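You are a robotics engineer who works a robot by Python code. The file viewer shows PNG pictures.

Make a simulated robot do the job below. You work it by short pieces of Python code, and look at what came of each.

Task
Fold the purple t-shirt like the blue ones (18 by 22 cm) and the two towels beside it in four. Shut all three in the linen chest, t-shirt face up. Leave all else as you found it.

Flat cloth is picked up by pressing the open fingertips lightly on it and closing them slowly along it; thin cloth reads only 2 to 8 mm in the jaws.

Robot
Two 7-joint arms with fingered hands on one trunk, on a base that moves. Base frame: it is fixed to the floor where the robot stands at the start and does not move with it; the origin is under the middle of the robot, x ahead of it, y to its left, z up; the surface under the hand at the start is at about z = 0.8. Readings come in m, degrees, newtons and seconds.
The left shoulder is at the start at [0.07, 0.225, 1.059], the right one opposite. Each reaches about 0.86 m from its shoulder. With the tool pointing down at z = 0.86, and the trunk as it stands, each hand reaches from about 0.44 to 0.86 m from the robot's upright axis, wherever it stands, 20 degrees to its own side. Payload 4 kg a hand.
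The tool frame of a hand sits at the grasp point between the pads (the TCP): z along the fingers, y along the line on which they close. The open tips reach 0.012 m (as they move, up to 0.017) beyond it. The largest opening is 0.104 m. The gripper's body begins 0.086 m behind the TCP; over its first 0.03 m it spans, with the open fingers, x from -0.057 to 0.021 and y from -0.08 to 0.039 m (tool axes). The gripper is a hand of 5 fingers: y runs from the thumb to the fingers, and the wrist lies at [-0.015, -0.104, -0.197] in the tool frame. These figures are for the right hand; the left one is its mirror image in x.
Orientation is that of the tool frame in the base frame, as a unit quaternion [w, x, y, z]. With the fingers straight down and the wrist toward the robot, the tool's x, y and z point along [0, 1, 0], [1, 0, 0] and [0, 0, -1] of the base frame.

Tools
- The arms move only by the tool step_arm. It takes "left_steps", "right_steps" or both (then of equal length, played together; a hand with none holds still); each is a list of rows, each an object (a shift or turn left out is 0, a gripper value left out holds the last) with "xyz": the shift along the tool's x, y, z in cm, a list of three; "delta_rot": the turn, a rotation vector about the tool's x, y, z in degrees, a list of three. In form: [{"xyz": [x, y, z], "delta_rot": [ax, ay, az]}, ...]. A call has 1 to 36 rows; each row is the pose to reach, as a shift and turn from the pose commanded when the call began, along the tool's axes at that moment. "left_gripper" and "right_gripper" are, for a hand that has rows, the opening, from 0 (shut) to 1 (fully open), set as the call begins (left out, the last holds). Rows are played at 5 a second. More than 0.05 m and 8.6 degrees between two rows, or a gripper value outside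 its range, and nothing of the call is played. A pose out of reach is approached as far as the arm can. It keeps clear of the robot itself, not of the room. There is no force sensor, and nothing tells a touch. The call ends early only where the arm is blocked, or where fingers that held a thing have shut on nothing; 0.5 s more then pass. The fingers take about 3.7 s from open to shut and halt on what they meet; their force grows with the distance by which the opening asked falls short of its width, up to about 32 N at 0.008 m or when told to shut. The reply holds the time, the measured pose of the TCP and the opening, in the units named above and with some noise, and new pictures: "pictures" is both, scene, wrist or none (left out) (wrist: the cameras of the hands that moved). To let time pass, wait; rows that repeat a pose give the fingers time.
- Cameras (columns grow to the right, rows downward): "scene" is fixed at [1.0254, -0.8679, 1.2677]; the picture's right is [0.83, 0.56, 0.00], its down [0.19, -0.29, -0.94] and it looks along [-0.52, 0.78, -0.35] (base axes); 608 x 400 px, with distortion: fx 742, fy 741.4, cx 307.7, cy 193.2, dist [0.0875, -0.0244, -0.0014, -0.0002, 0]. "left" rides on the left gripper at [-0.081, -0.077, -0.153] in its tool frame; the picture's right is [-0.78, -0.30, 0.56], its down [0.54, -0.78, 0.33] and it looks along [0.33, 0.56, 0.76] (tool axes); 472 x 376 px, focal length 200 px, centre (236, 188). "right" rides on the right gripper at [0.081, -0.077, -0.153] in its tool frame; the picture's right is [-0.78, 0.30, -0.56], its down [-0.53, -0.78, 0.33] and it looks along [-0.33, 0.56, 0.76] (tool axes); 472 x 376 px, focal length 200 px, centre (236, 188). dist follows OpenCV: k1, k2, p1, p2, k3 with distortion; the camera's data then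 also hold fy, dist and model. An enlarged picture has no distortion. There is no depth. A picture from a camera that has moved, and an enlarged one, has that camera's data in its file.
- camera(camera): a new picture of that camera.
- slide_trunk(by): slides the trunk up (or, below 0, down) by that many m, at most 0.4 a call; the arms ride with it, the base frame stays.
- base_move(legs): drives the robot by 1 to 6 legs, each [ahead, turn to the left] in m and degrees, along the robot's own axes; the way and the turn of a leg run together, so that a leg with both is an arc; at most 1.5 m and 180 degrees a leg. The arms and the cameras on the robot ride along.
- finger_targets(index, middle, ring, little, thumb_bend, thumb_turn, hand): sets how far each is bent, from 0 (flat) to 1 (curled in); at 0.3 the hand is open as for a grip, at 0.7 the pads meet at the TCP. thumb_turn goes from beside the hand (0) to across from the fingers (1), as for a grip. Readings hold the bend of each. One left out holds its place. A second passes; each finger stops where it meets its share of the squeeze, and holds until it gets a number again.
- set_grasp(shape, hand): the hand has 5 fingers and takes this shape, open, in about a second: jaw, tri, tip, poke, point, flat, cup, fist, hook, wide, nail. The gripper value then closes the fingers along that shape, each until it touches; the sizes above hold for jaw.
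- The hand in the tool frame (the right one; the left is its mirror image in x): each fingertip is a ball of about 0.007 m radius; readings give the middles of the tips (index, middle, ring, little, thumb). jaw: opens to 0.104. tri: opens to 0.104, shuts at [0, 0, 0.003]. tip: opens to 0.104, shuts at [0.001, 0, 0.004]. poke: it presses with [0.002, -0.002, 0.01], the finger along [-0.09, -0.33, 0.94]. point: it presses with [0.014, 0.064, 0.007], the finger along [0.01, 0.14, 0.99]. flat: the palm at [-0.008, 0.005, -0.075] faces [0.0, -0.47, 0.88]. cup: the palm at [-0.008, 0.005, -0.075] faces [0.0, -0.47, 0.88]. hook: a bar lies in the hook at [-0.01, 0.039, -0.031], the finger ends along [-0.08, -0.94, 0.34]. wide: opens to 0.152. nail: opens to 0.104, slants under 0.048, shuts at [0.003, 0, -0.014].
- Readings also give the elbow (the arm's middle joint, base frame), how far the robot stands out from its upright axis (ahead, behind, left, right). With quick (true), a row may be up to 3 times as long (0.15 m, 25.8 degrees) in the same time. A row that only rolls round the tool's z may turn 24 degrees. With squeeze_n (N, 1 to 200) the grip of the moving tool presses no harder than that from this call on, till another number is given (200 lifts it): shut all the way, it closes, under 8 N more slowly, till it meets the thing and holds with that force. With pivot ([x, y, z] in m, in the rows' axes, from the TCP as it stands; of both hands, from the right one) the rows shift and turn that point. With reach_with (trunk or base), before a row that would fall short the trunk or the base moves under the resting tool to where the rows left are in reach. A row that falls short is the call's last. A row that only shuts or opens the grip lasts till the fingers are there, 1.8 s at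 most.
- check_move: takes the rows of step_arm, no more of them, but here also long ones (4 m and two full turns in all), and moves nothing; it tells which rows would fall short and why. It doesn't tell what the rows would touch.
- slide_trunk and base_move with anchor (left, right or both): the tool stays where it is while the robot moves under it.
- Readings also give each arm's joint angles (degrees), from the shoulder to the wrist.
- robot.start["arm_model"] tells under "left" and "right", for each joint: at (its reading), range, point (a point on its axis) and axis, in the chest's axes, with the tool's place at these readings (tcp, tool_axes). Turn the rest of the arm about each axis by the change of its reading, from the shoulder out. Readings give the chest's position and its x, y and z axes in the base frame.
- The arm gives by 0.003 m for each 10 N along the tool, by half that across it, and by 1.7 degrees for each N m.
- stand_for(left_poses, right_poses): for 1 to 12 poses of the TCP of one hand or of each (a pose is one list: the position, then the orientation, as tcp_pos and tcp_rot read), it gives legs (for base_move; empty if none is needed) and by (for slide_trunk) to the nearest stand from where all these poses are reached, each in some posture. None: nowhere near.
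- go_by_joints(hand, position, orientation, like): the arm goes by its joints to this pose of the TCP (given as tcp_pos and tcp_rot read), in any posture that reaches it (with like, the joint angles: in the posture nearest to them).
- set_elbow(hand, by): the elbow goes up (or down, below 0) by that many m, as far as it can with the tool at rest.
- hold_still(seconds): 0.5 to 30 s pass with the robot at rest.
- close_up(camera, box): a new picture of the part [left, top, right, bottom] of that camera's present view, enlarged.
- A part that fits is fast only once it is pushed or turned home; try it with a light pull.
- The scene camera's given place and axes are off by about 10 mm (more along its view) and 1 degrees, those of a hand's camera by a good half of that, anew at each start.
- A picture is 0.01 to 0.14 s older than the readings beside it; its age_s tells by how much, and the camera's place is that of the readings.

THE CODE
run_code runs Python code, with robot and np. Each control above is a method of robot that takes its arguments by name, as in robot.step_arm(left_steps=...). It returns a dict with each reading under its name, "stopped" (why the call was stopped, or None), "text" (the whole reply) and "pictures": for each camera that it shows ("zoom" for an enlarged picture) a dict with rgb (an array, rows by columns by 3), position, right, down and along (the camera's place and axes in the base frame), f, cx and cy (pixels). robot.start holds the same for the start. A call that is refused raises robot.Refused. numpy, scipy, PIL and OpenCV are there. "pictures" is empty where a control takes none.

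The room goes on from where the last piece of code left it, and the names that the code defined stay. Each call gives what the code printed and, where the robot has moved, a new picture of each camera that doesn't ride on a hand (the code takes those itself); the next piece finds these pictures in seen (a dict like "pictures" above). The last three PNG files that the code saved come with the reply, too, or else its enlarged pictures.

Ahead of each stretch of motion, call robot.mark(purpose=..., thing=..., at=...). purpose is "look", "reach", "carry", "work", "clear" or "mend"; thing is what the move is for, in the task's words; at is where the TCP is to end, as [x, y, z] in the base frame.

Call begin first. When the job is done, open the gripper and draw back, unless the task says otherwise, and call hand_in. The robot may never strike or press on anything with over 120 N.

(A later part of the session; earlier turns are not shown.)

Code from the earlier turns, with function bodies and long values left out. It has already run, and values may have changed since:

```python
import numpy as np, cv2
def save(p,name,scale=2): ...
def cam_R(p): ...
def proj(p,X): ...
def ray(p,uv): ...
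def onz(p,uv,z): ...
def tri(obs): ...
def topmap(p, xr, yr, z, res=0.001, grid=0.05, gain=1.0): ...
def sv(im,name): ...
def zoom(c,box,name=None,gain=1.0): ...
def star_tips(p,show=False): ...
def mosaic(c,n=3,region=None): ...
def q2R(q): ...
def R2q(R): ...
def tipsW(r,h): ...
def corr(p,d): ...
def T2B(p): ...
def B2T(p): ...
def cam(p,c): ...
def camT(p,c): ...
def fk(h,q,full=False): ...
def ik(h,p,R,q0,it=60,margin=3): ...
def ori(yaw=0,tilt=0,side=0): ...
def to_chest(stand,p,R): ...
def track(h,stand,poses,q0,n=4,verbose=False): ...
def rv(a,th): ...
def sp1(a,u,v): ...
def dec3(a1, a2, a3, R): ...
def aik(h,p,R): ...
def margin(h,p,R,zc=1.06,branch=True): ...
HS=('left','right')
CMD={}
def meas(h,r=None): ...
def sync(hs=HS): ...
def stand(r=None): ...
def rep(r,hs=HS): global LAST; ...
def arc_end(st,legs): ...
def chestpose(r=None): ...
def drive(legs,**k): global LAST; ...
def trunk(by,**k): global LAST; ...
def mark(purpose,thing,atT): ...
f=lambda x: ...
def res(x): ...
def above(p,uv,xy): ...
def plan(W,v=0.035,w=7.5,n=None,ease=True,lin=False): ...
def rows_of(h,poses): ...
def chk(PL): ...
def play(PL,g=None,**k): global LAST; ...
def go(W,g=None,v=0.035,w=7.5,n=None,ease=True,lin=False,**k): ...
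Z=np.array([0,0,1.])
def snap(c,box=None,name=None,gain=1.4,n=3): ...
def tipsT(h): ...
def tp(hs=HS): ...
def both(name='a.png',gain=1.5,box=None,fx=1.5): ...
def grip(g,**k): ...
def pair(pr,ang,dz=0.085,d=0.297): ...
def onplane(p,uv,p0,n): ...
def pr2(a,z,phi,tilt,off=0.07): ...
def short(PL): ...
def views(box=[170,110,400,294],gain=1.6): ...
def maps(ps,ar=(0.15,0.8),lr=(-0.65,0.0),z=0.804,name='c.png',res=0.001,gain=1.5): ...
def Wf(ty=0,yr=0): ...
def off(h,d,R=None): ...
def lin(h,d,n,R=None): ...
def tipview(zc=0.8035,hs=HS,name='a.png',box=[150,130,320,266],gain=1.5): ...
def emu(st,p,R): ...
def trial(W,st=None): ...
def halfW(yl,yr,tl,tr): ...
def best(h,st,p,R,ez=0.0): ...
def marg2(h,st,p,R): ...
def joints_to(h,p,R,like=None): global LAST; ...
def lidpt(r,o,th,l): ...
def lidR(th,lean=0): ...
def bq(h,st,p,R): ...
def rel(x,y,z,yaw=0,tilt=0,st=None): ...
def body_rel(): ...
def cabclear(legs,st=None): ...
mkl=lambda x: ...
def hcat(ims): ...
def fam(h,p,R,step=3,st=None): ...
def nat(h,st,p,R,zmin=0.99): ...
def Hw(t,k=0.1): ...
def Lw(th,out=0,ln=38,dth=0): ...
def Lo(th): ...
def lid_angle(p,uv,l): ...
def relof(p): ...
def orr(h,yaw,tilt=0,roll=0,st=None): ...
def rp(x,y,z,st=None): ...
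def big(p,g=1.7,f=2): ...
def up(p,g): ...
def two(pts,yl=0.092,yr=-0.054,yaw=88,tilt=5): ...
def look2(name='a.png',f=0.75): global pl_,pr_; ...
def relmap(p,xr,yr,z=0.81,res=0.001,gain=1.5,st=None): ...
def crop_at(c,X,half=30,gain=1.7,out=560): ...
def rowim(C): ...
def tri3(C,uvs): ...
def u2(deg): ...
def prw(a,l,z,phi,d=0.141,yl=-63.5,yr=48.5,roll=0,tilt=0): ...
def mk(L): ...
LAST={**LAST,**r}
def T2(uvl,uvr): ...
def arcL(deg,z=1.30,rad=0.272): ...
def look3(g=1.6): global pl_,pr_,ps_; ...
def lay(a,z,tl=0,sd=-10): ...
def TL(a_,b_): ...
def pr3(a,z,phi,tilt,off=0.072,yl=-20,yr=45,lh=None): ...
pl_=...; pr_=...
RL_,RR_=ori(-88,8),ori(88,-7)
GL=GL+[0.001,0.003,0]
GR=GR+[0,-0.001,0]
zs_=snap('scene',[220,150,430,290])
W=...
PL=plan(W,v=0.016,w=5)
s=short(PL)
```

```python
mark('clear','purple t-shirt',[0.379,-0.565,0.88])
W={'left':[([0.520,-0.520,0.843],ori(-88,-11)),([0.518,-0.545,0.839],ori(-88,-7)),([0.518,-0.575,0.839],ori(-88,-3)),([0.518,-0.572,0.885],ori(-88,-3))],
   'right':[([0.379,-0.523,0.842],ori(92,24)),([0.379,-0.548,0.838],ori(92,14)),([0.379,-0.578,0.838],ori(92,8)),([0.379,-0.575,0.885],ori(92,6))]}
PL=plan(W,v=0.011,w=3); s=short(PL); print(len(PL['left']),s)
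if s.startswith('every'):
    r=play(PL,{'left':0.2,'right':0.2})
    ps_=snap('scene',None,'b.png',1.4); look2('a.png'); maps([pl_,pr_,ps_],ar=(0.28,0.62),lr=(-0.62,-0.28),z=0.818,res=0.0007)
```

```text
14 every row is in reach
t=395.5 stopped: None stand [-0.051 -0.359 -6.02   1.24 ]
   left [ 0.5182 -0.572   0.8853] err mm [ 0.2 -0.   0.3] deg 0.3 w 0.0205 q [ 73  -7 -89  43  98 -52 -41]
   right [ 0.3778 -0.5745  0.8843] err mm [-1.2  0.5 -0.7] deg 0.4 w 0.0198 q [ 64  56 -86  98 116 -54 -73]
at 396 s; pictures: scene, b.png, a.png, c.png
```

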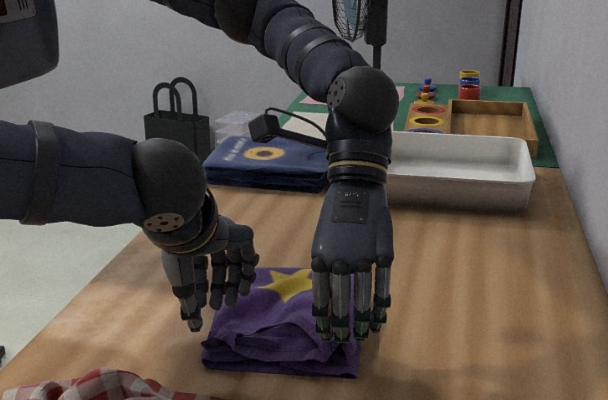

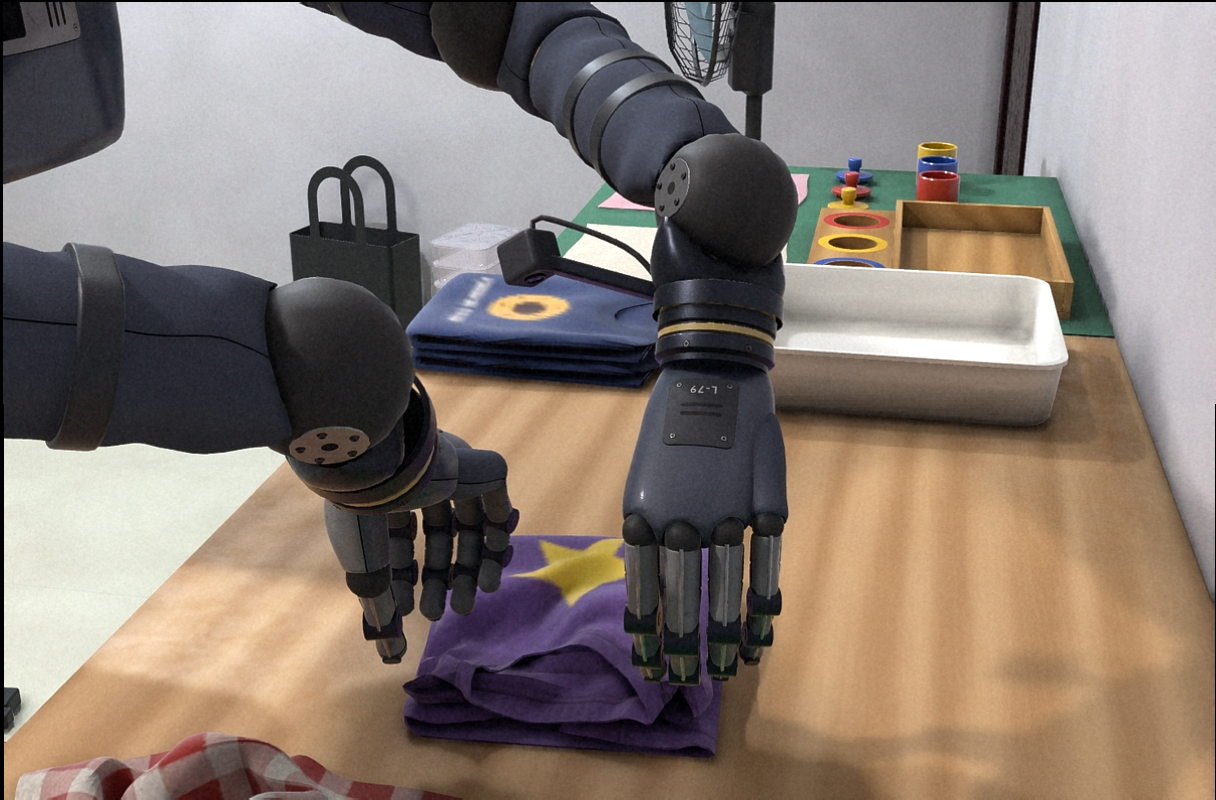

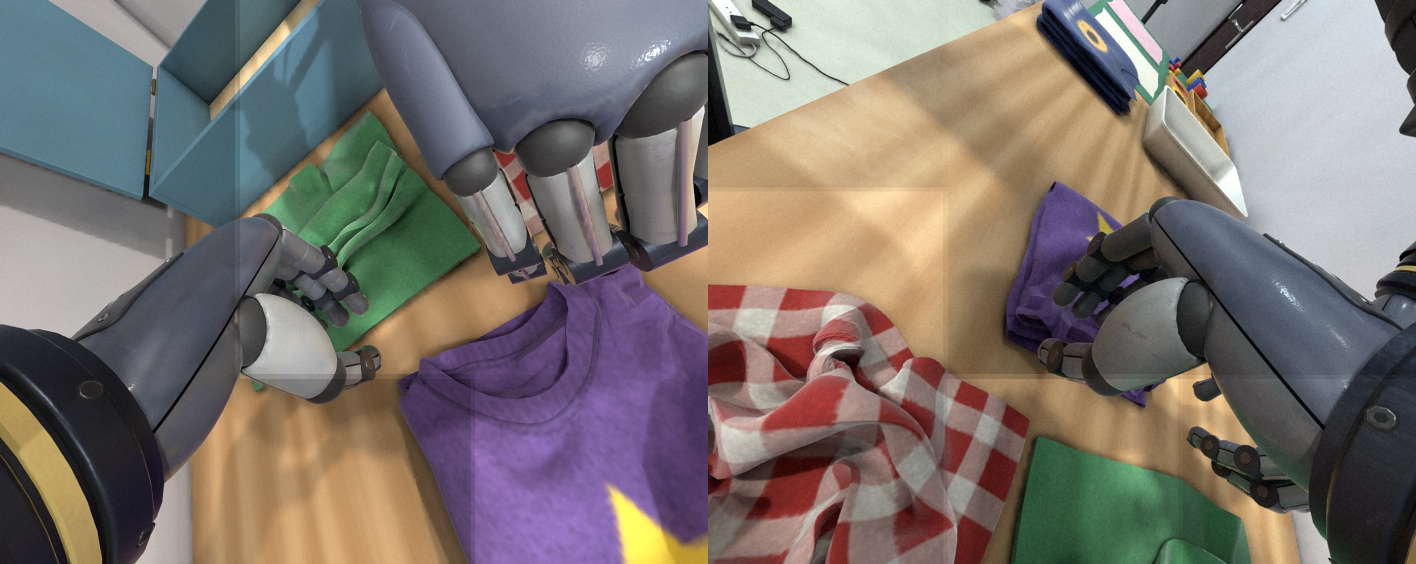

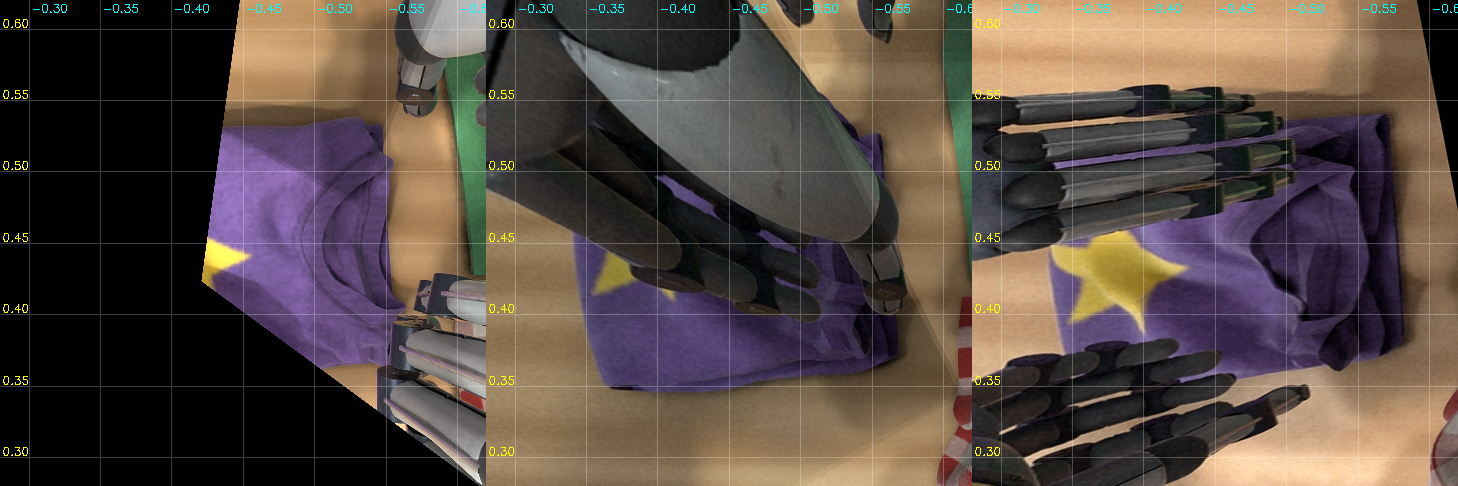

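```python
def chestW(lc=-0.93,ac=0.56,zf=0.809,d=0.0685):
    pts=[(lc,zf+0.24),(lc-0.04,zf+0.2),(lc-0.13,zf+0.14),(lc-0.21,zf+0.03)]
    return {'left':[(np.array([ac+d,l,z]),ori(-88,-8)) for l,z in pts],'right':[(np.array([ac-d,l,z]),ori(92,8)) for l,z in pts]}
Wc=chestW()
for st in [(0.05,-0.78,-25,1.24),(0.07,-0.82,-22,1.24),(0.07,-0.82,-22,1.16),(0.07,-0.88,-15,1.24),(0.03,-0.85,-20,1.2),(0.07,-0.78,-30,1.2)]:
    print(st,[[marg2(h,st,p,R) for p,R in Wc[h]] for h in HS])
GL=np.array([0.517,-0.530,0]); GR=np.array([0.381,-0.536,0]); RL_,RR_=ori(-88,-9),ori(92,9)
PL=plan({'left':[(GL+0.875*Z+[0,-0.01,0],RL_),(GL+0.852*Z,RL_)],'right':[(GR+0.875*Z+[0,-0.01,0],RR_),(GR+0.852*Z,RR_)]},v=0.012); s=short(PL); print(len(PL['left']),s)
if s.startswith('every'):
    mark('reach','purple t-shirt',GR+0.815*Z)
    r=play(PL,{'left':0.4,'right':0.4}); tipview(0.812); ps_=snap('scene',None,'b.png',1.4)
```

```text
(0.05, -0.78, -25, 1.24) [[52, 52, 35, -1], [43, 44, 40, 36]]
(0.07, -0.82, -22, 1.24) [[52, 55, 39, 15], [47, 48, 45, 43]]
(0.07, -0.82, -22, 1.16) [[50, 50, 40, 21], [42, 44, 41, 39]]
(0.07, -0.88, -15, 1.24) [[51, 54, 38, 17], [42, 42, 46, 49]]
(0.03, -0.85, -20, 1.2) [[50, 50, 39, 14], [42, 45, 43, 42]]
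(0.07, -0.78, -30, 1.2) [[49, 52, 46, 25], [39, 41, 38, 35]]
7 every row is in reach
t=398.0 stopped: None stand [-0.051 -0.359 -6.02   1.24 ]
   left [ 0.5167 -0.5293  0.8525] err mm [-0.3  0.7  0.5] deg 0.1 w 0.0399 q [ 73  -4 -94  45  97 -53 -39]
   right [ 0.3806 -0.5357  0.8518] err mm [-0.4  0.3 -0.2] deg 0.2 w 0.038 q [ 61  50 -87  95 116 -50 -75]
at 398 s; pictures: scene, a.png, b.png
```

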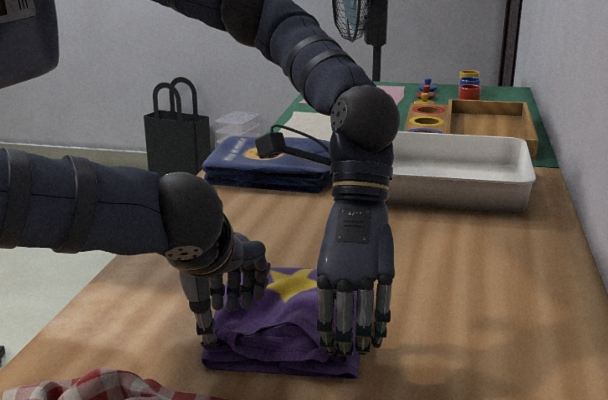

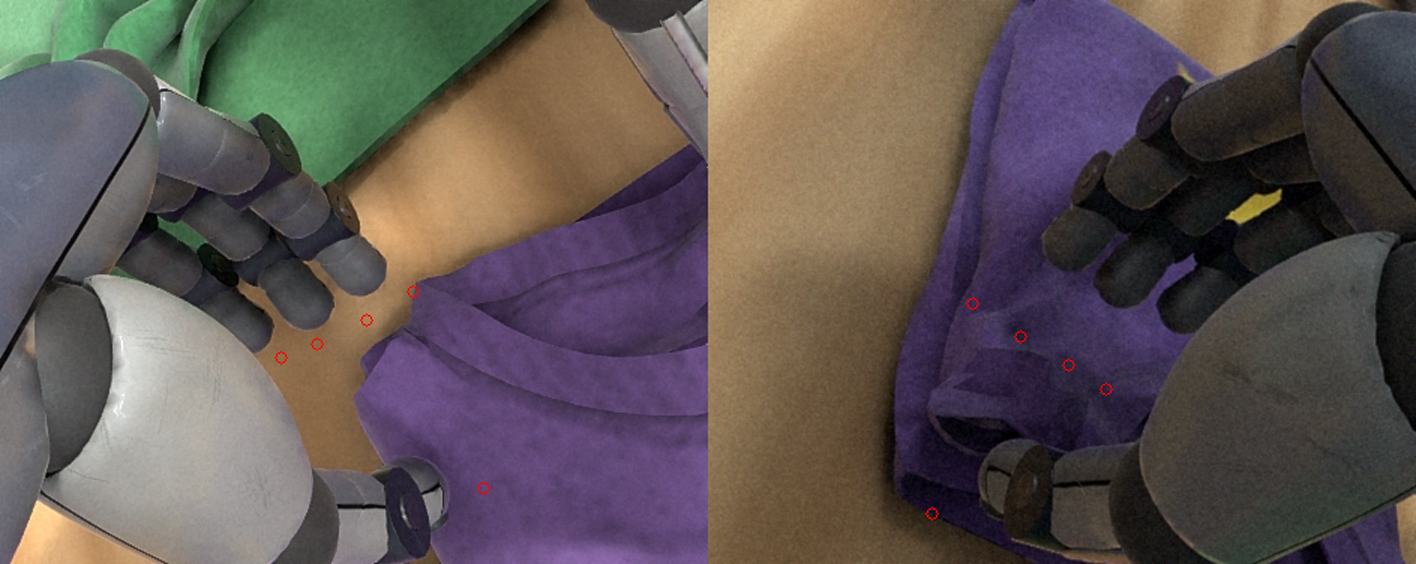

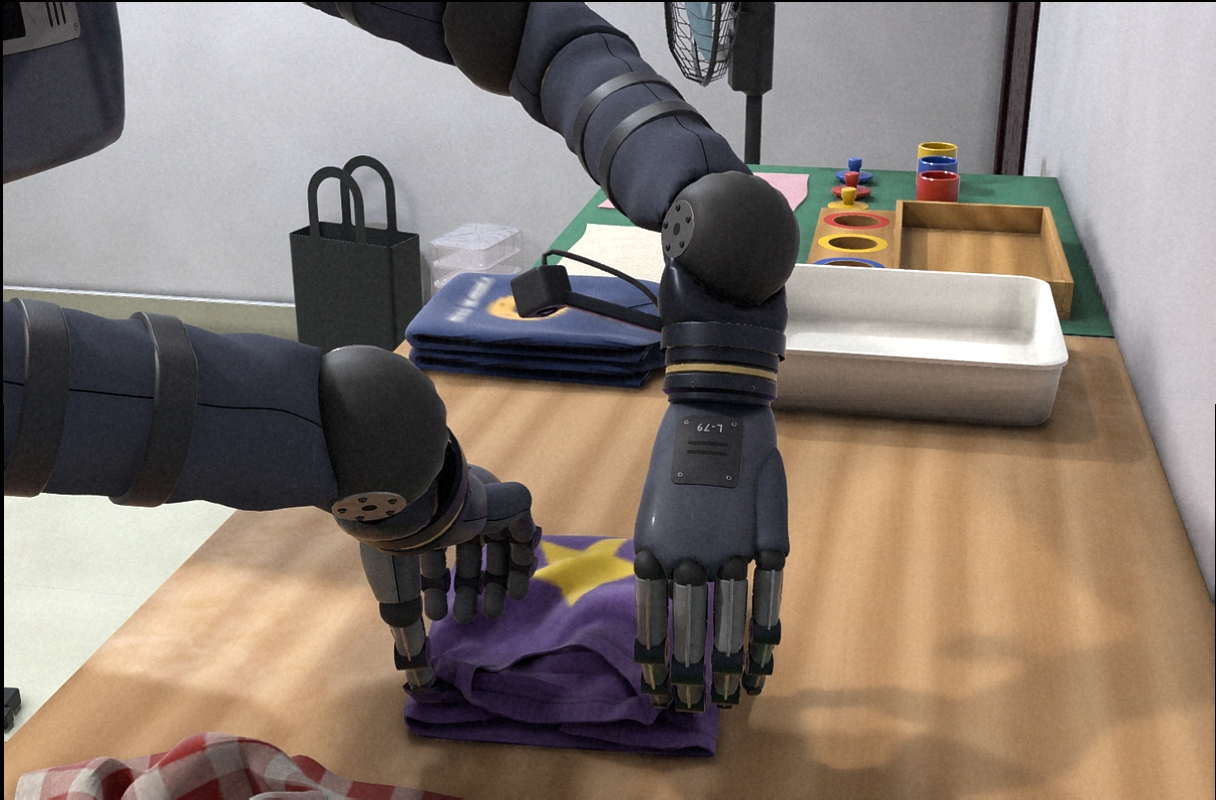

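```python
GL=GL+[-0.003,0.001,0]; GR=GR+[0,-0.002,0]
r=go({'left':[(GL+0.8135*Z,RL_)],'right':[(GR+0.8135*Z,RR_)]},v=0.011); tp()
mark('carry','purple t-shirt',[0.49,-1.14,0.84])
r=grip({'left':0,'right':0}); tp()
r=go({'left':[(GL+[0,0.012,0.875],ori(-88,-5))],'right':[(GR+[0,0.012,0.875],ori(92,5))]},v=0.016)
both(box=[130,100,380,300]); zs_=snap('scene',[170,250,395,400]); sv(cv2.resize(np.clip(zs_['rgb']*2.2,0,255).astype(np.uint8),None,fx=1.8,fy=1.8,interpolation=cv2.INTER_CUBIC),'b.png')
```

```text
t=399.6 stopped: None stand [-0.053 -0.359 -6.026  1.241]
   left [ 0.5128 -0.5295  0.8164] err mm [-1.2 -0.5  2.9] deg 0.3 w 0.0403 q [ 68  -6 -93  40  96 -51 -44]
   right [ 0.3809 -0.5374  0.817 ] err mm [-0.1  0.6  3.5] deg 0.2 w 0.0395 q [ 57  48 -87  90 116 -49 -79]
     left tips z [0.8084 0.808  0.8125 0.8238 0.8181] y [ 0.0264  0.0282  0.0293  0.0301 -0.0287] [0.54, 0.54, 0.54, 0.54, 0.55, 1.0]
     right tips z [0.8175 0.818  0.8215 0.8355 0.8096] y [ 0.0284  0.0276  0.0283  0.0306 -0.0277] [0.54, 0.54, 0.54, 0.54, 0.55, 1.0]
t=402.1 stopped: None stand [-0.053 -0.359 -6.02   1.241]
   left [ 0.5126 -0.5292  0.8166] err mm [-1.4 -0.2  3.1] deg 0.2 w 0.0 q [ 68  -6 -93  40  96 -51 -44]
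   right [ 0.3812 -0.5356  0.8176] err mm [0.2 2.4 4.1] deg 0.6 w 0.0019 q [ 58  48 -88  90 118 -48 -80]
     left tips z [0.8119 0.8114 0.8161 0.8291 0.8169] y [ 0.0027  0.0034  0.0002  0.0014 -0.0129] [0.7, 0.7, 0.72, 0.72, 0.65, 1.0]
     right tips z [0.8144 0.815  0.8175 0.8313 0.8145] y [ 0.0107  0.01    0.006   0.005  -0.0087] [0.67, 0.68, 0.7, 0.71, 0.69, 1.0]
t=403.7 stopped: None stand [-0.051 -0.359 -6.02   1.24 ]
   left [ 0.5136 -0.5167  0.8756] err mm [-0.4  0.3  0.6] deg 0.2 w 0.0 q [ 74   3 -93  56  98 -50 -36]
   right [ 0.3802 -0.5259  0.8746] err mm [-0.8  0.1 -0.4] deg 0.1 w 0.0011 q [ 66  49 -90  99 110 -50 -65]
at 404 s; pictures: scene, a.png, b.png
```

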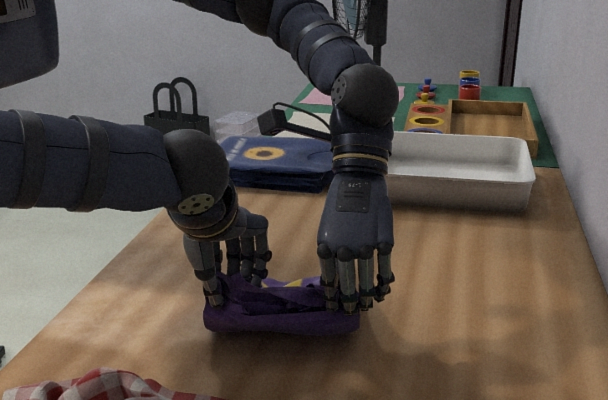

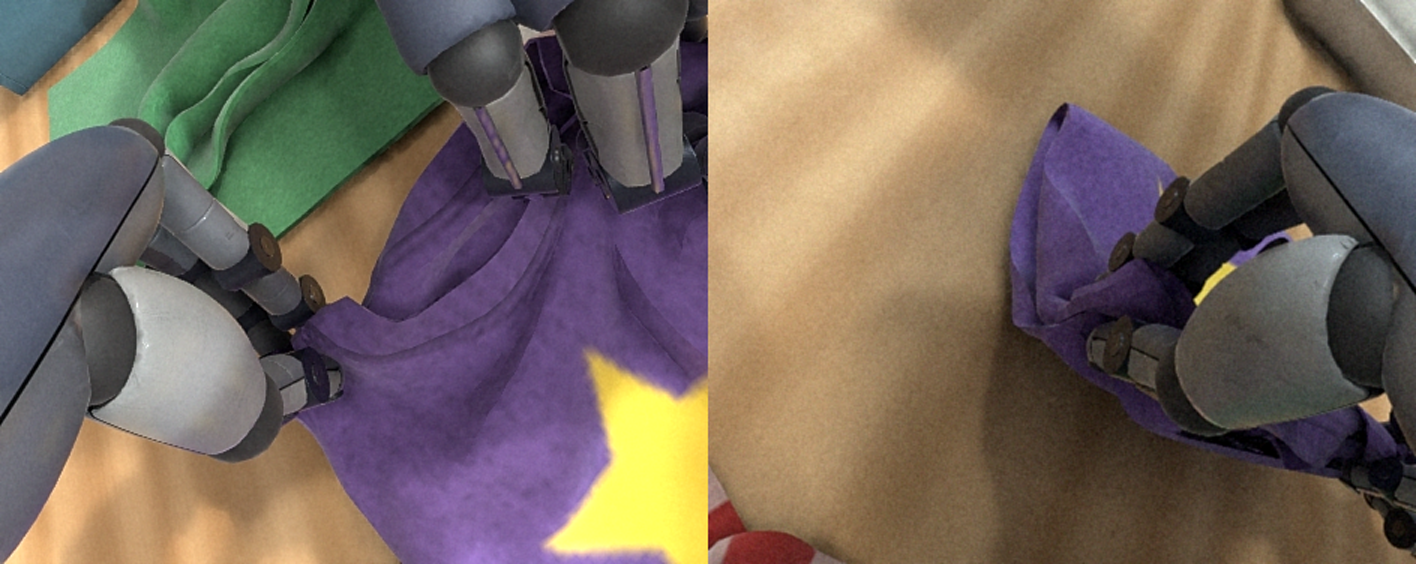

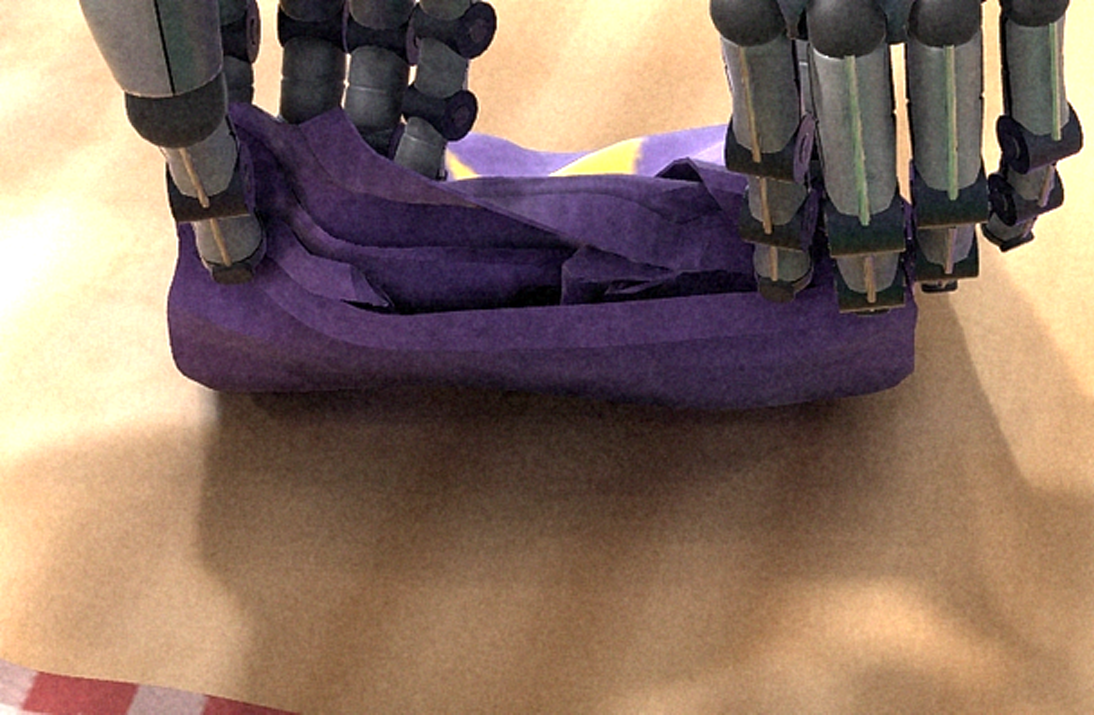

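```python
def stag(l,z,tl=0,ac=0.4475,d=0.0665): return {'left':(np.array([ac+d,l+0.004,z]),ori(-88,-tl)),'right':(np.array([ac-d,l-0.004,z]),ori(92,tl))}
PL=plan(mk([stag(-0.475,0.95,2),stag(-0.435,1.02,0),stag(-0.44,1.08,0),stag(-0.47,1.16,0)]),v=0.02,w=5); s=short(PL); print(len(PL['left']),s)
if s.startswith('every'):
    r=play(PL); ps_=snap('scene',None,'b.png',1.5); look2('a.png')
from scipy.optimize import least_squares
def paths(tg,st=None):
    st=np.array((st or stand())[:3]); out=[]
    for d1 in (0,-0.05,-0.1,-0.15,-0.2,-0.25,-0.3):
      for p1 in (-90,-70,-50,-30,0,30):
        def f(x): 
            e=arc_end(st,[[d1,p1],[x[0],x[1]],[0,x[2]]]); return [e[0]-tg[0],e[1]-tg[1],(e[2]-tg[2])/100]
        so=least_squares(f,[0.4,0,0])
        if so.cost>1e-7: continue
        legs=[[d1,p1],[so.x[0],so.x[1]],[0,so.x[2]]]
        out.append((abs(d1)/0.15+abs(p1)/40+abs(so.x[0])/0.15+abs(so.x[1])/60+abs(so.x[2])/40,cabclear(legs)[0],np.round(legs,3).tolist()))
    return sorted(out)
for o in [o for o in paths((0.07,-0.81,-27)) if o[1]>0.02][:6]: print(o)
print(body_rel().round(2))
```

```text
18 every row is in reach
t=407.9 stopped: None stand [-0.052 -0.359 -6.02   1.239]
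   left [ 0.513  -0.4659  1.1609] err mm [-1.   0.1  0.9] deg 0.3 w 0.0 q [ 98  16 -81  72 110 -69 -27]
   right [ 0.3801 -0.474   1.1601] err mm [-0.9 -0.   0.1] deg 0.2 w 0.0011 q [ 98  42 -80 105 121 -72 -34]
[[ 0.07  0.23  0.  ]
 [ 0.15  0.24  0.01]
 [ 0.23  0.26  0.02]
 [ 0.31  0.28  0.04]
 [ 0.39  0.3   0.05]
 [ 0.39  0.3   0.05]
 [ 0.43  0.24  0.07]
 [ 0.48  0.18  0.08]
 [ 0.53  0.12  0.1 ]
 [ 0.57  0.06  0.12]
 [ 0.57  0.06  0.12]
 [ 0.57  0.03  0.07]
 [ 0.57  0.01  0.02]
 [ 0.57 -0.02 -0.03]
 [ 0.57 -0.05 -0.08]
 [ 0.07 -0.22  0.  ]
 [ 0.13 -0.28  0.01]
 [ 0.2  -0.33  0.02]
 [ 0.26 -0.38  0.03]
 [ 0.32 -0.43  0.04]
 [ 0.32 -0.43  0.04]
 [ 0.36 -0.37  0.06]
 [ 0.4  -0.3   0.08]
 [ 0.43 -0.24  0.1 ]
 [ 0.47 -0.17  0.12]
 [ 0.47 -0.17  0.12]
 [ 0.46 -0.14  0.07]
 [ 0.46 -0.12  0.02]
 [ 0.45 -0.09 -0.03]
 [ 0.44 -0.07 -0.08]]
at 409 s; pictures: scene, b.png, a.png
```

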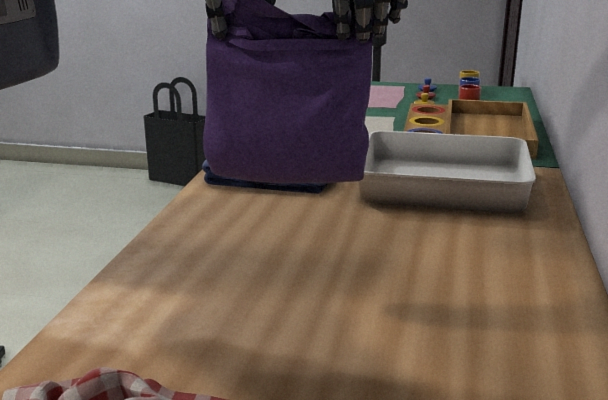

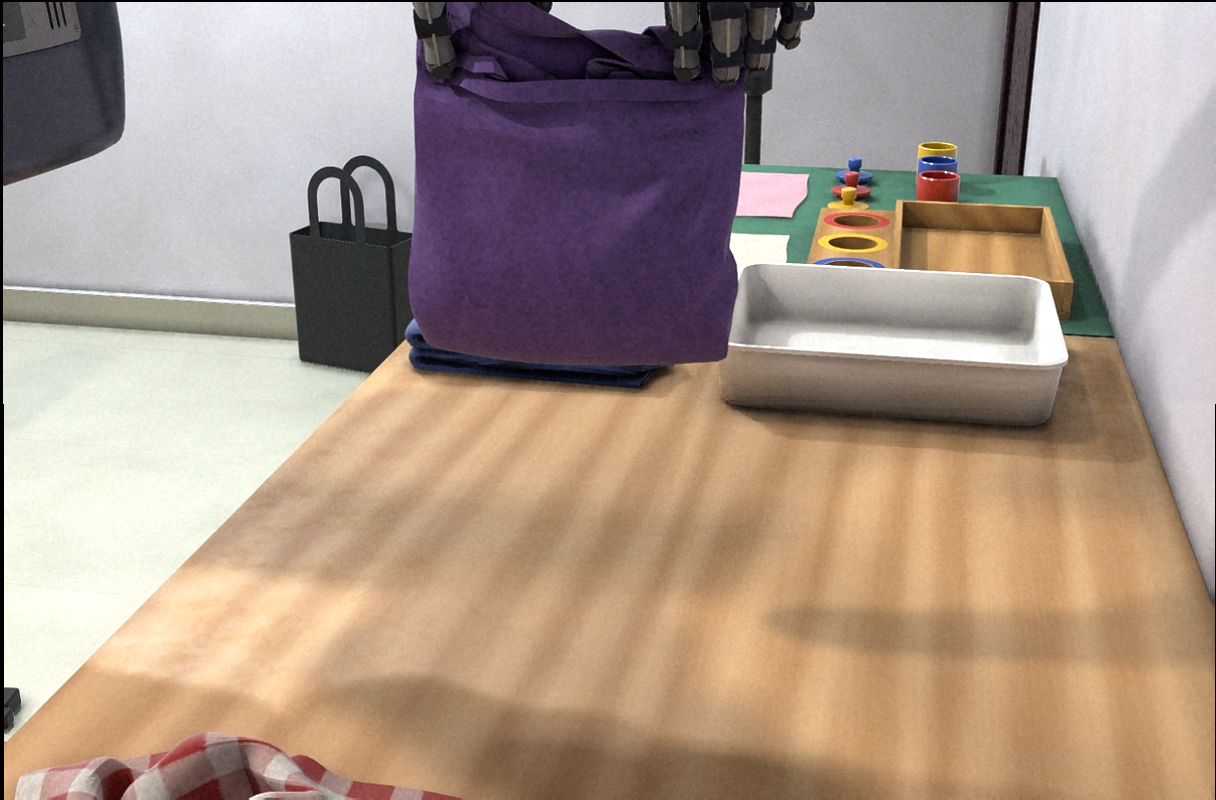

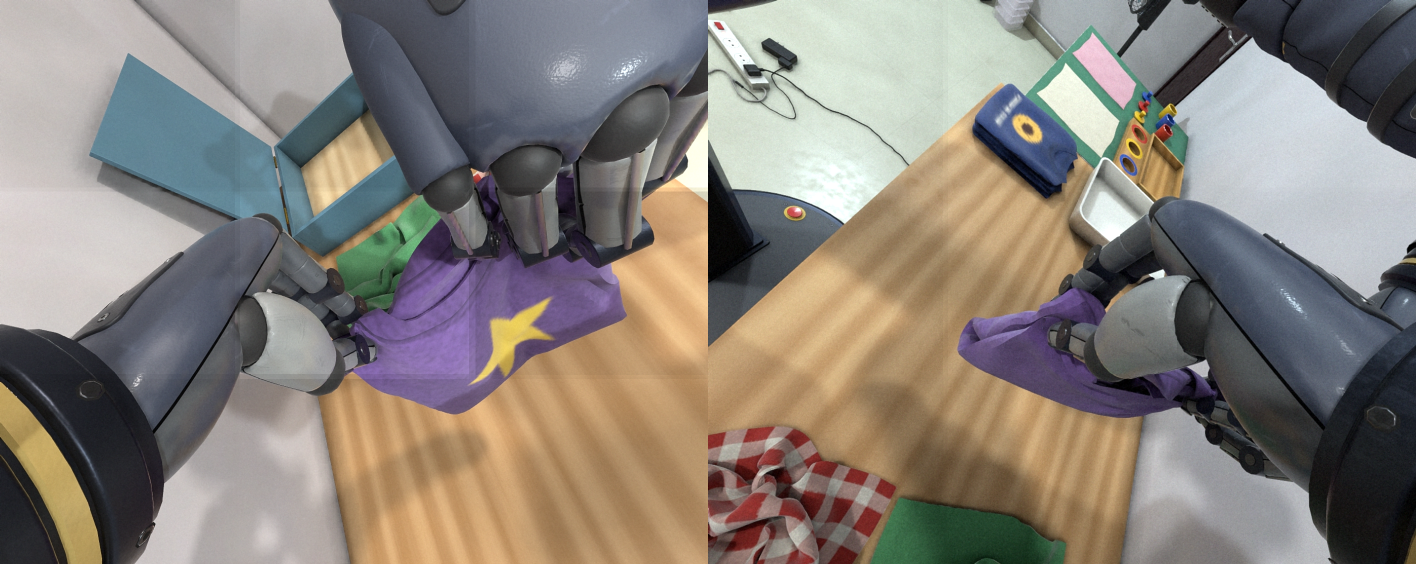

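```python
P_=paths((0.07,-0.81,-27)); print(len(P_))
for o in P_[:8]: print(o)
print(sorted(P_,key=lambda o:-o[1])[:5])
```

```text
42
(np.float64(6.068628856105843), np.float64(-0.06), [[0.0, -70.0], [0.467, 2.228], [0.0, 46.792]])
(np.float64(6.619571477220614), np.float64(-0.06), [[-0.05, -70.0], [0.507, 8.154], [0.0, 40.866]])
(np.float64(6.717888287678272), np.float64(-0.06), [[0.0, -50.0], [0.475, -37.772], [0.0, 66.792]])
(np.float64(6.806655366873202), np.float64(-0.06), [[0.0, -90.0], [0.477, 42.228], [0.0, 26.792]])
(np.float64(6.954147175825136), np.float64(-0.06), [[-0.05, -50.0], [0.509, -30.114], [0.0, 59.134]])
(np.float64(7.188072484187511), np.float64(-0.056661483713050076), [[-0.1, -70.0], [0.548, 13.208], [0.0, 35.812]])
(np.float64(7.2517452988960995), np.float64(-0.06), [[-0.1, -50.0], [0.545, -23.505], [0.0, 52.526]])
(np.float64(7.404891634630086), np.float64(-0.06), [[-0.05, -90.0], [0.522, 46.339], [0.0, 22.681]])
[(np.float64(9.15427771116276), np.float64(-0.03814343600422554), [[-0.3, -30.0], [0.697, -36.813], [0.0, 45.833]]), (np.float64(7.990827840432223), np.float64(-0.04646665724065163), [[-0.2, -50.0], [0.622, -12.796], [0.0, 41.816]]), (np.float64(8.416535265236336), np.float64(-0.048038472141251426), [[-0.25, -50.0], [0.663, -8.433], [0.0, 37.453]]), (np.float64(8.871553594662036), np.float64(-0.04832025189801649), [[-0.3, -50.0], [0.706, -4.593], [0.0, 33.613]]), (np.float64(7.188072484187511), np.float64(-0.056661483713050076), [[-0.1, -70.0], [0.548, 13.208], [0.0, 35.812]])]
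at 409 s; pictures: none, as the robot has not moved
```

```python
def park(tg,st=None):
    st=st or stand(); d=np.array(tg[:2])-np.array(st[:2]); hd=np.degrees(np.arctan2(-d[1],-d[0]))
    return [[0,hd-st[2]],[-np.linalg.norm(d),0],[0,tg[2]-hd]]
tg=(0.06,-0.81,-27); legs=park(tg); print(np.round(legs,3),cabclear(legs))
print(trial({h:[Wc[h][0]] for h in HS},tg)[:200])
if cabclear(legs)[0]>0.02:
    mark('carry','purple t-shirt',[0.49,-1.14,0.84])
    r=drive(legs); look2('a.png')
```

```text
[[   0.     109.922]
 [  -0.464    0.   ]
 [   0.    -130.902]] (np.float64(0.14931765272977593), array([  0.06,  -0.81, -27.  ]))
every row is in reach
t=420.4 stopped: stopped in leg 2: the robot was blocked (the scanner: something stands in the base's way); the commanded pose is now the measured one stand [ 4.00000e-02 -7.77000e-01  1.02266e+02  1.23900e+00]
   left [-0.0353 -0.208   1.1607] err mm [0. 0. 0.] deg 0.0 w 0.0 q [ 98  16 -81  72 110 -69 -26]
   right [ 0.0136 -0.3312  1.1596] err mm [0. 0. 0.] deg 0.0 w 0.0 q [ 98  42 -80 105 121 -72 -34]
at 421 s; pictures: scene, a.png
```

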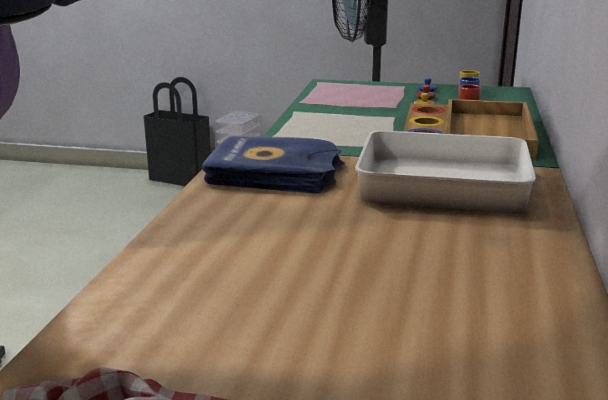

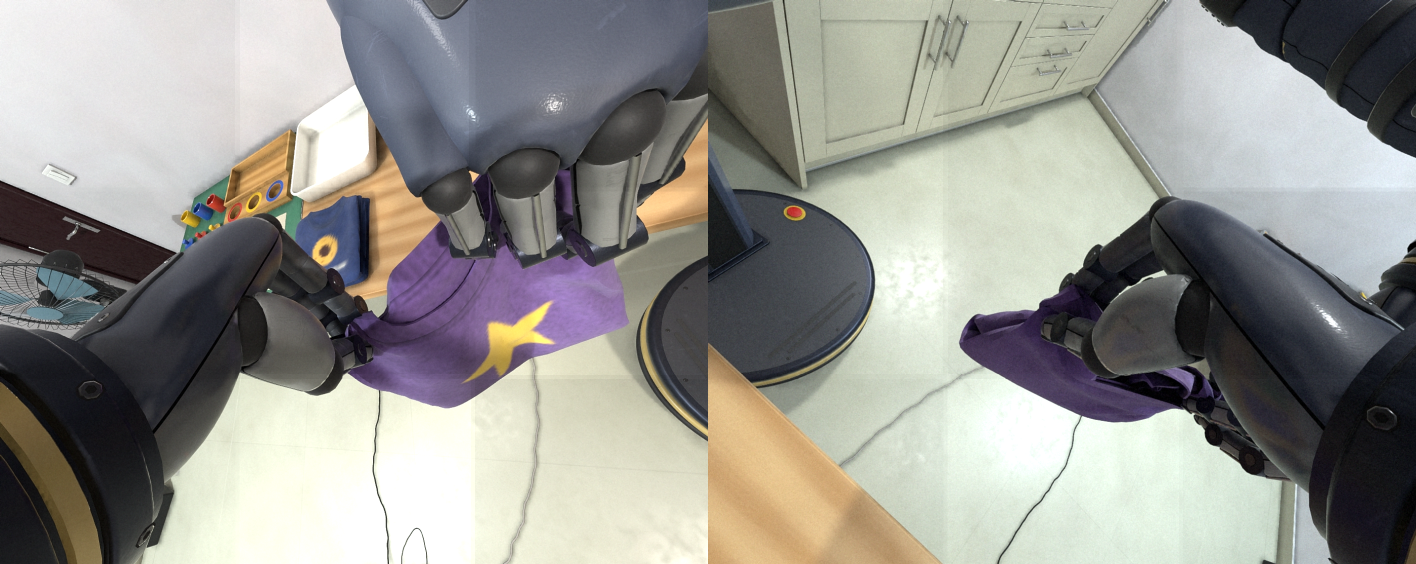

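```python
print(r['text'][:1800])
print([k for k in r.keys()])
st=(stand()[0],stand()[1],-30,1.24)
print([[marg2(h,st,p,R) for p,R in Wc[h]] for h in HS], cabclear([[0,-30-stand()[2]]]))
st=(stand()[0],stand()[1],-32,1.18)
print([[marg2(h,st,p,R) for p,R in Wc[h]] for h in HS])
```

```text
clock: 420.4
left_tcp_pos: [0.0466, -0.2058, 1.1607]
left_tcp_rot: [0.001, 0.4, 0.917, 0.002]
left_grip_width: 0.0
left_shape: jaw
left_bend: [0.7, 0.69, 0.71, 0.72, 0.67, 1.0]
left_fingertips: [[-0.0068, 0.0007, 0.0046], [0.014, 0.005, 0.0057], [0.0284, 0.0002, 0.0005], [0.0433, 0.0014, -0.0128], [0.0026, -0.0122, 0.0031]]
left_joint angles: [97.9, 16.5, -81.0, 71.9, 109.9, -69.3, -26.5]
left_elbow: [-0.134, -0.554, 1.287]
right_tcp_pos: [0.1388, -0.301, 1.1596]
right_tcp_rot: [0.0, 0.916, -0.4, 0.0]
right_grip_width: 0.0
right_shape: jaw
right_bend: [0.64, 0.7, 0.73, 0.72, 0.71, 1.0]
right_fingertips: [[0.0055, 0.0101, 0.0061], [-0.0101, 0.007, 0.0032], [-0.0262, -0.0012, -0.0026], [-0.0431, 0.0034, -0.0119], [0.0048, -0.0056, 0.0011]]
right_joint angles: [98.4, 42.4, -79.7, 105.1, 120.8, -72.5, -34.3]
right_elbow: [0.505, -0.191, 1.28]
trunk travel left (down, up): [-0.734, 0.206]
robot x, y, heading: [0.334, -0.7041, 124.7]
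stands out: [0.64, 0.27, 0.37, 0.5]
chest position: [0.3334, -0.7031, 1.2393]
chest axes: [[-0.5688, 0.8225, -0.0002], [-0.8225, -0.5688, 0.0001], [-0.0001, 0.0002, 1.0]]
stopped in leg 2: the robot was blocked (the scanner: something stands in the base's way); the commanded pose is now the measured one
['stopped', 'text', 'clock', 'left_tcp_pos', 'left_tcp_rot', 'left_grip_width', 'left_shape', 'left_bend', 'left_fingertips', 'left_joint angles', 'left_elbow', 'right_tcp_pos', 'right_tcp_rot', 'right_grip_width', 'right_shape', 'right_bend', 'right_fingertips', 'right_joint angles', 'right_elbow', 'trunk travel left (down, up)', 'robot x, y, heading', 'stands out', 'chest position', 'chest axes', 'stopped in leg 2', 'pictures']
[[51, 54, 43, -1], [36, 39, 38, 31]] (np.float64(0.1578397372715103), array([  0.04 ,  -0.777, -30.   ]))
[[49, 50, 47, 26], [32, 36, 33, 31]]
at 421 s; pictures: none, as the robot has not moved
```

```python
mark('carry','purple t-shirt',[0.49,-1.14,0.84])
r=drive([[0,-32-stand()[2]]])
if not r['stopped']:
    PL=plan(mk([stag(-0.99,1.15,2,ac=0.54),stag(-0.945,1.12,4,ac=0.56)]),v=0.02,w=5); s=short(PL); print(len(PL['left']),s)
    if s.startswith('every'):
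        r=play(PL); r=trunk(-0.06)
    look2('a.png'); maps([pl_,pr_],ar=(0.33,0.80),lr=(-1.30,-0.80),z=0.91,res=0.0008)
```

```text
t=426.7 stopped: None stand [  0.041  -0.778 -34.599   1.239]
   left [ 0.485  -1.1411  1.161 ] err mm [0. 0. 0.] deg 0.0 w 0.0 q [ 98  16 -81  72 110 -69 -26]
   right [ 0.365  -1.0846  1.1597] err mm [0. 0. 0.] deg 0.0 w 0.0004 q [ 98  42 -80 105 121 -73 -35]
15 every row is in reach
t=430.4 stopped: None stand [  0.041  -0.778 -34.546   1.241]
   left [ 0.6262 -0.9403  1.12  ] err mm [-0.3  0.7 -0. ] deg 0.1 w 0.0 q [ 97  51 -86  92 102 -68 -12]
   right [ 0.4938 -0.9489  1.1197] err mm [ 0.3  0.1 -0.3] deg 0.4 w 0.0004 q [ 92   5 -80  69 124 -81 -62]
t=431.8 stopped: None stand [  0.041  -0.777 -34.546   1.179]
   left [ 0.6264 -0.94    1.061 ] err mm [0. 0. 0.] deg 0.0 w 0.0 q [ 97  51 -86  92 102 -68 -12]
   right [ 0.4935 -0.9488  1.0603] err mm [0. 0. 0.] deg 0.0 w 0.0004 q [ 92   5 -80  69 124 -81 -62]
at 433 s; pictures: scene, a.png, c.png
```

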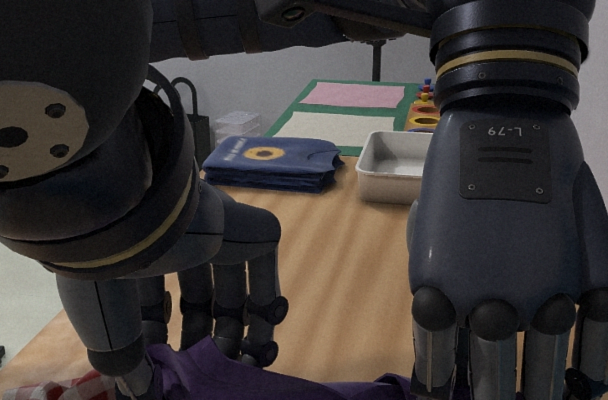

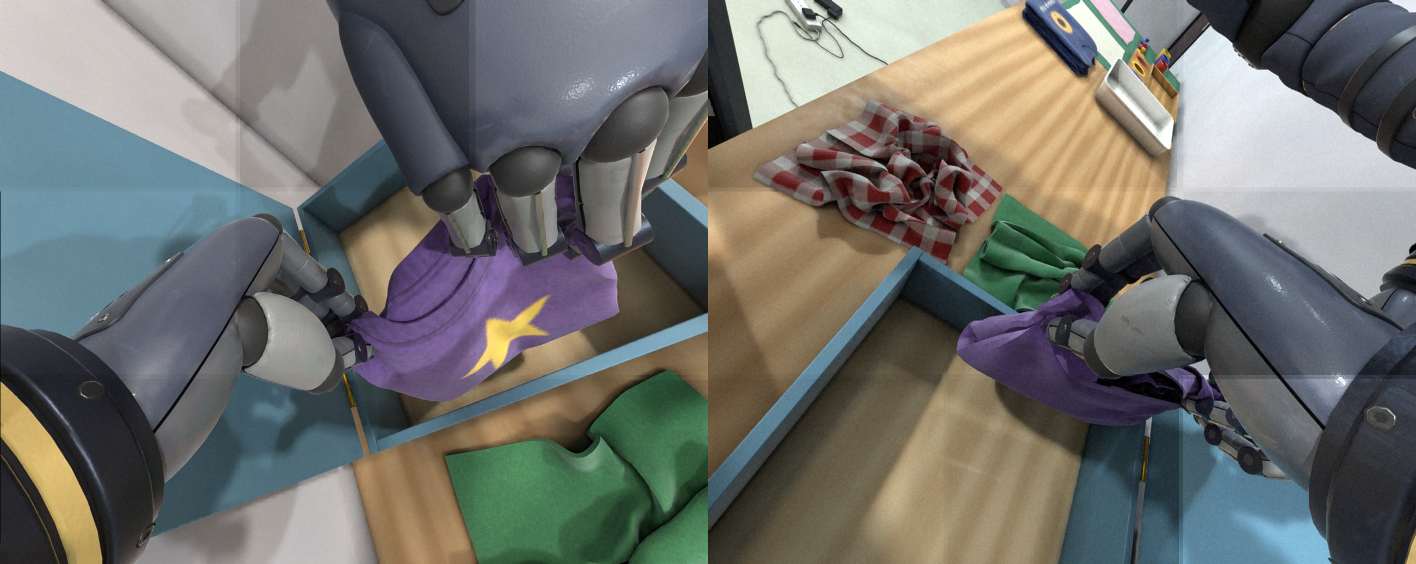

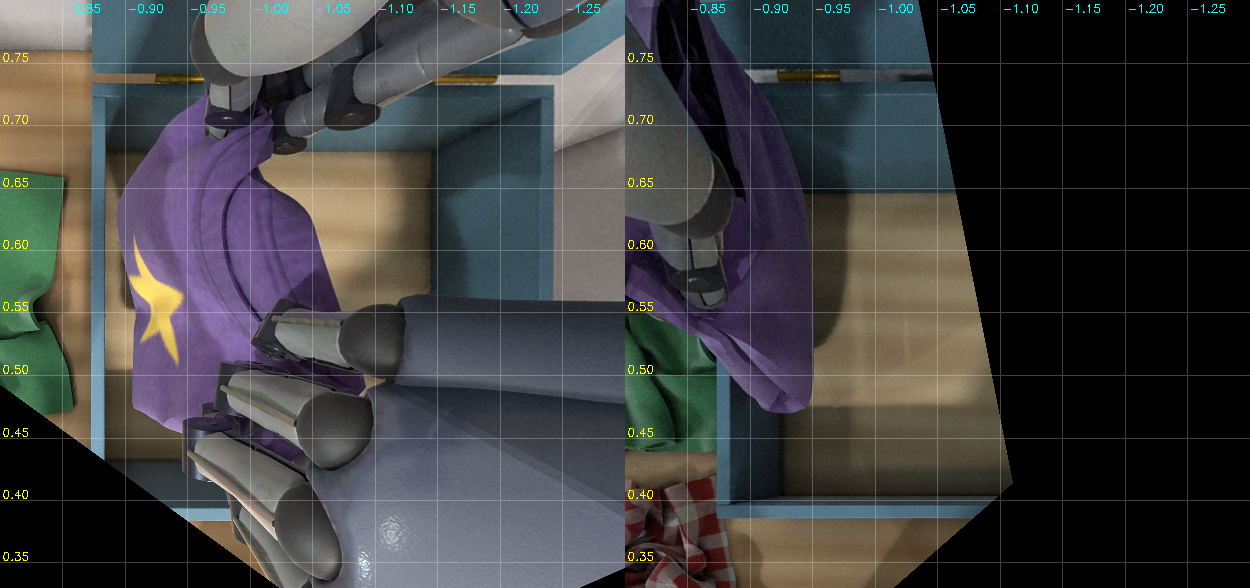

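```python
pts=[(-0.947,1.015,4),(-0.975,0.995,5),(-1.03,0.97,6),(-1.09,0.922,7),(-1.127,0.868,8),(-1.138,0.833,8)]
PL=plan(mk([stag(l,z,t,ac=0.56) for l,z,t in pts]),v=0.017,w=5); s=short(PL); print(len(PL['left']),s)
if s.startswith('every'):
    r=play(PL); look2('a.png'); maps([pl_,pr_],ar=(0.38,0.75),lr=(-1.26,-0.86),z=0.825,res=0.0007); print([B2T(LAST[h+'_elbow']).round(3) for h in HS])
```

```text
21 every row is in reach
t=437.3 stopped: None stand [  0.04   -0.777 -34.552   1.179]
   left [ 0.6269 -1.1352  0.8332] err mm [ 0.4 -1.2  0.2] deg 0.4 w 0.0 q [ 77  10 -91  44  95 -51 -24]
   right [ 0.4932 -1.1402  0.8322] err mm [-0.3  1.8 -0.8] deg 0.4 w 0.0004 q [  72    7  -81   31  119  -90 -107]
[array([ 0.511, -0.782,  1.106]), array([ 0.218, -1.198,  1.081])]
at 438 s; pictures: scene, a.png, c.png
```

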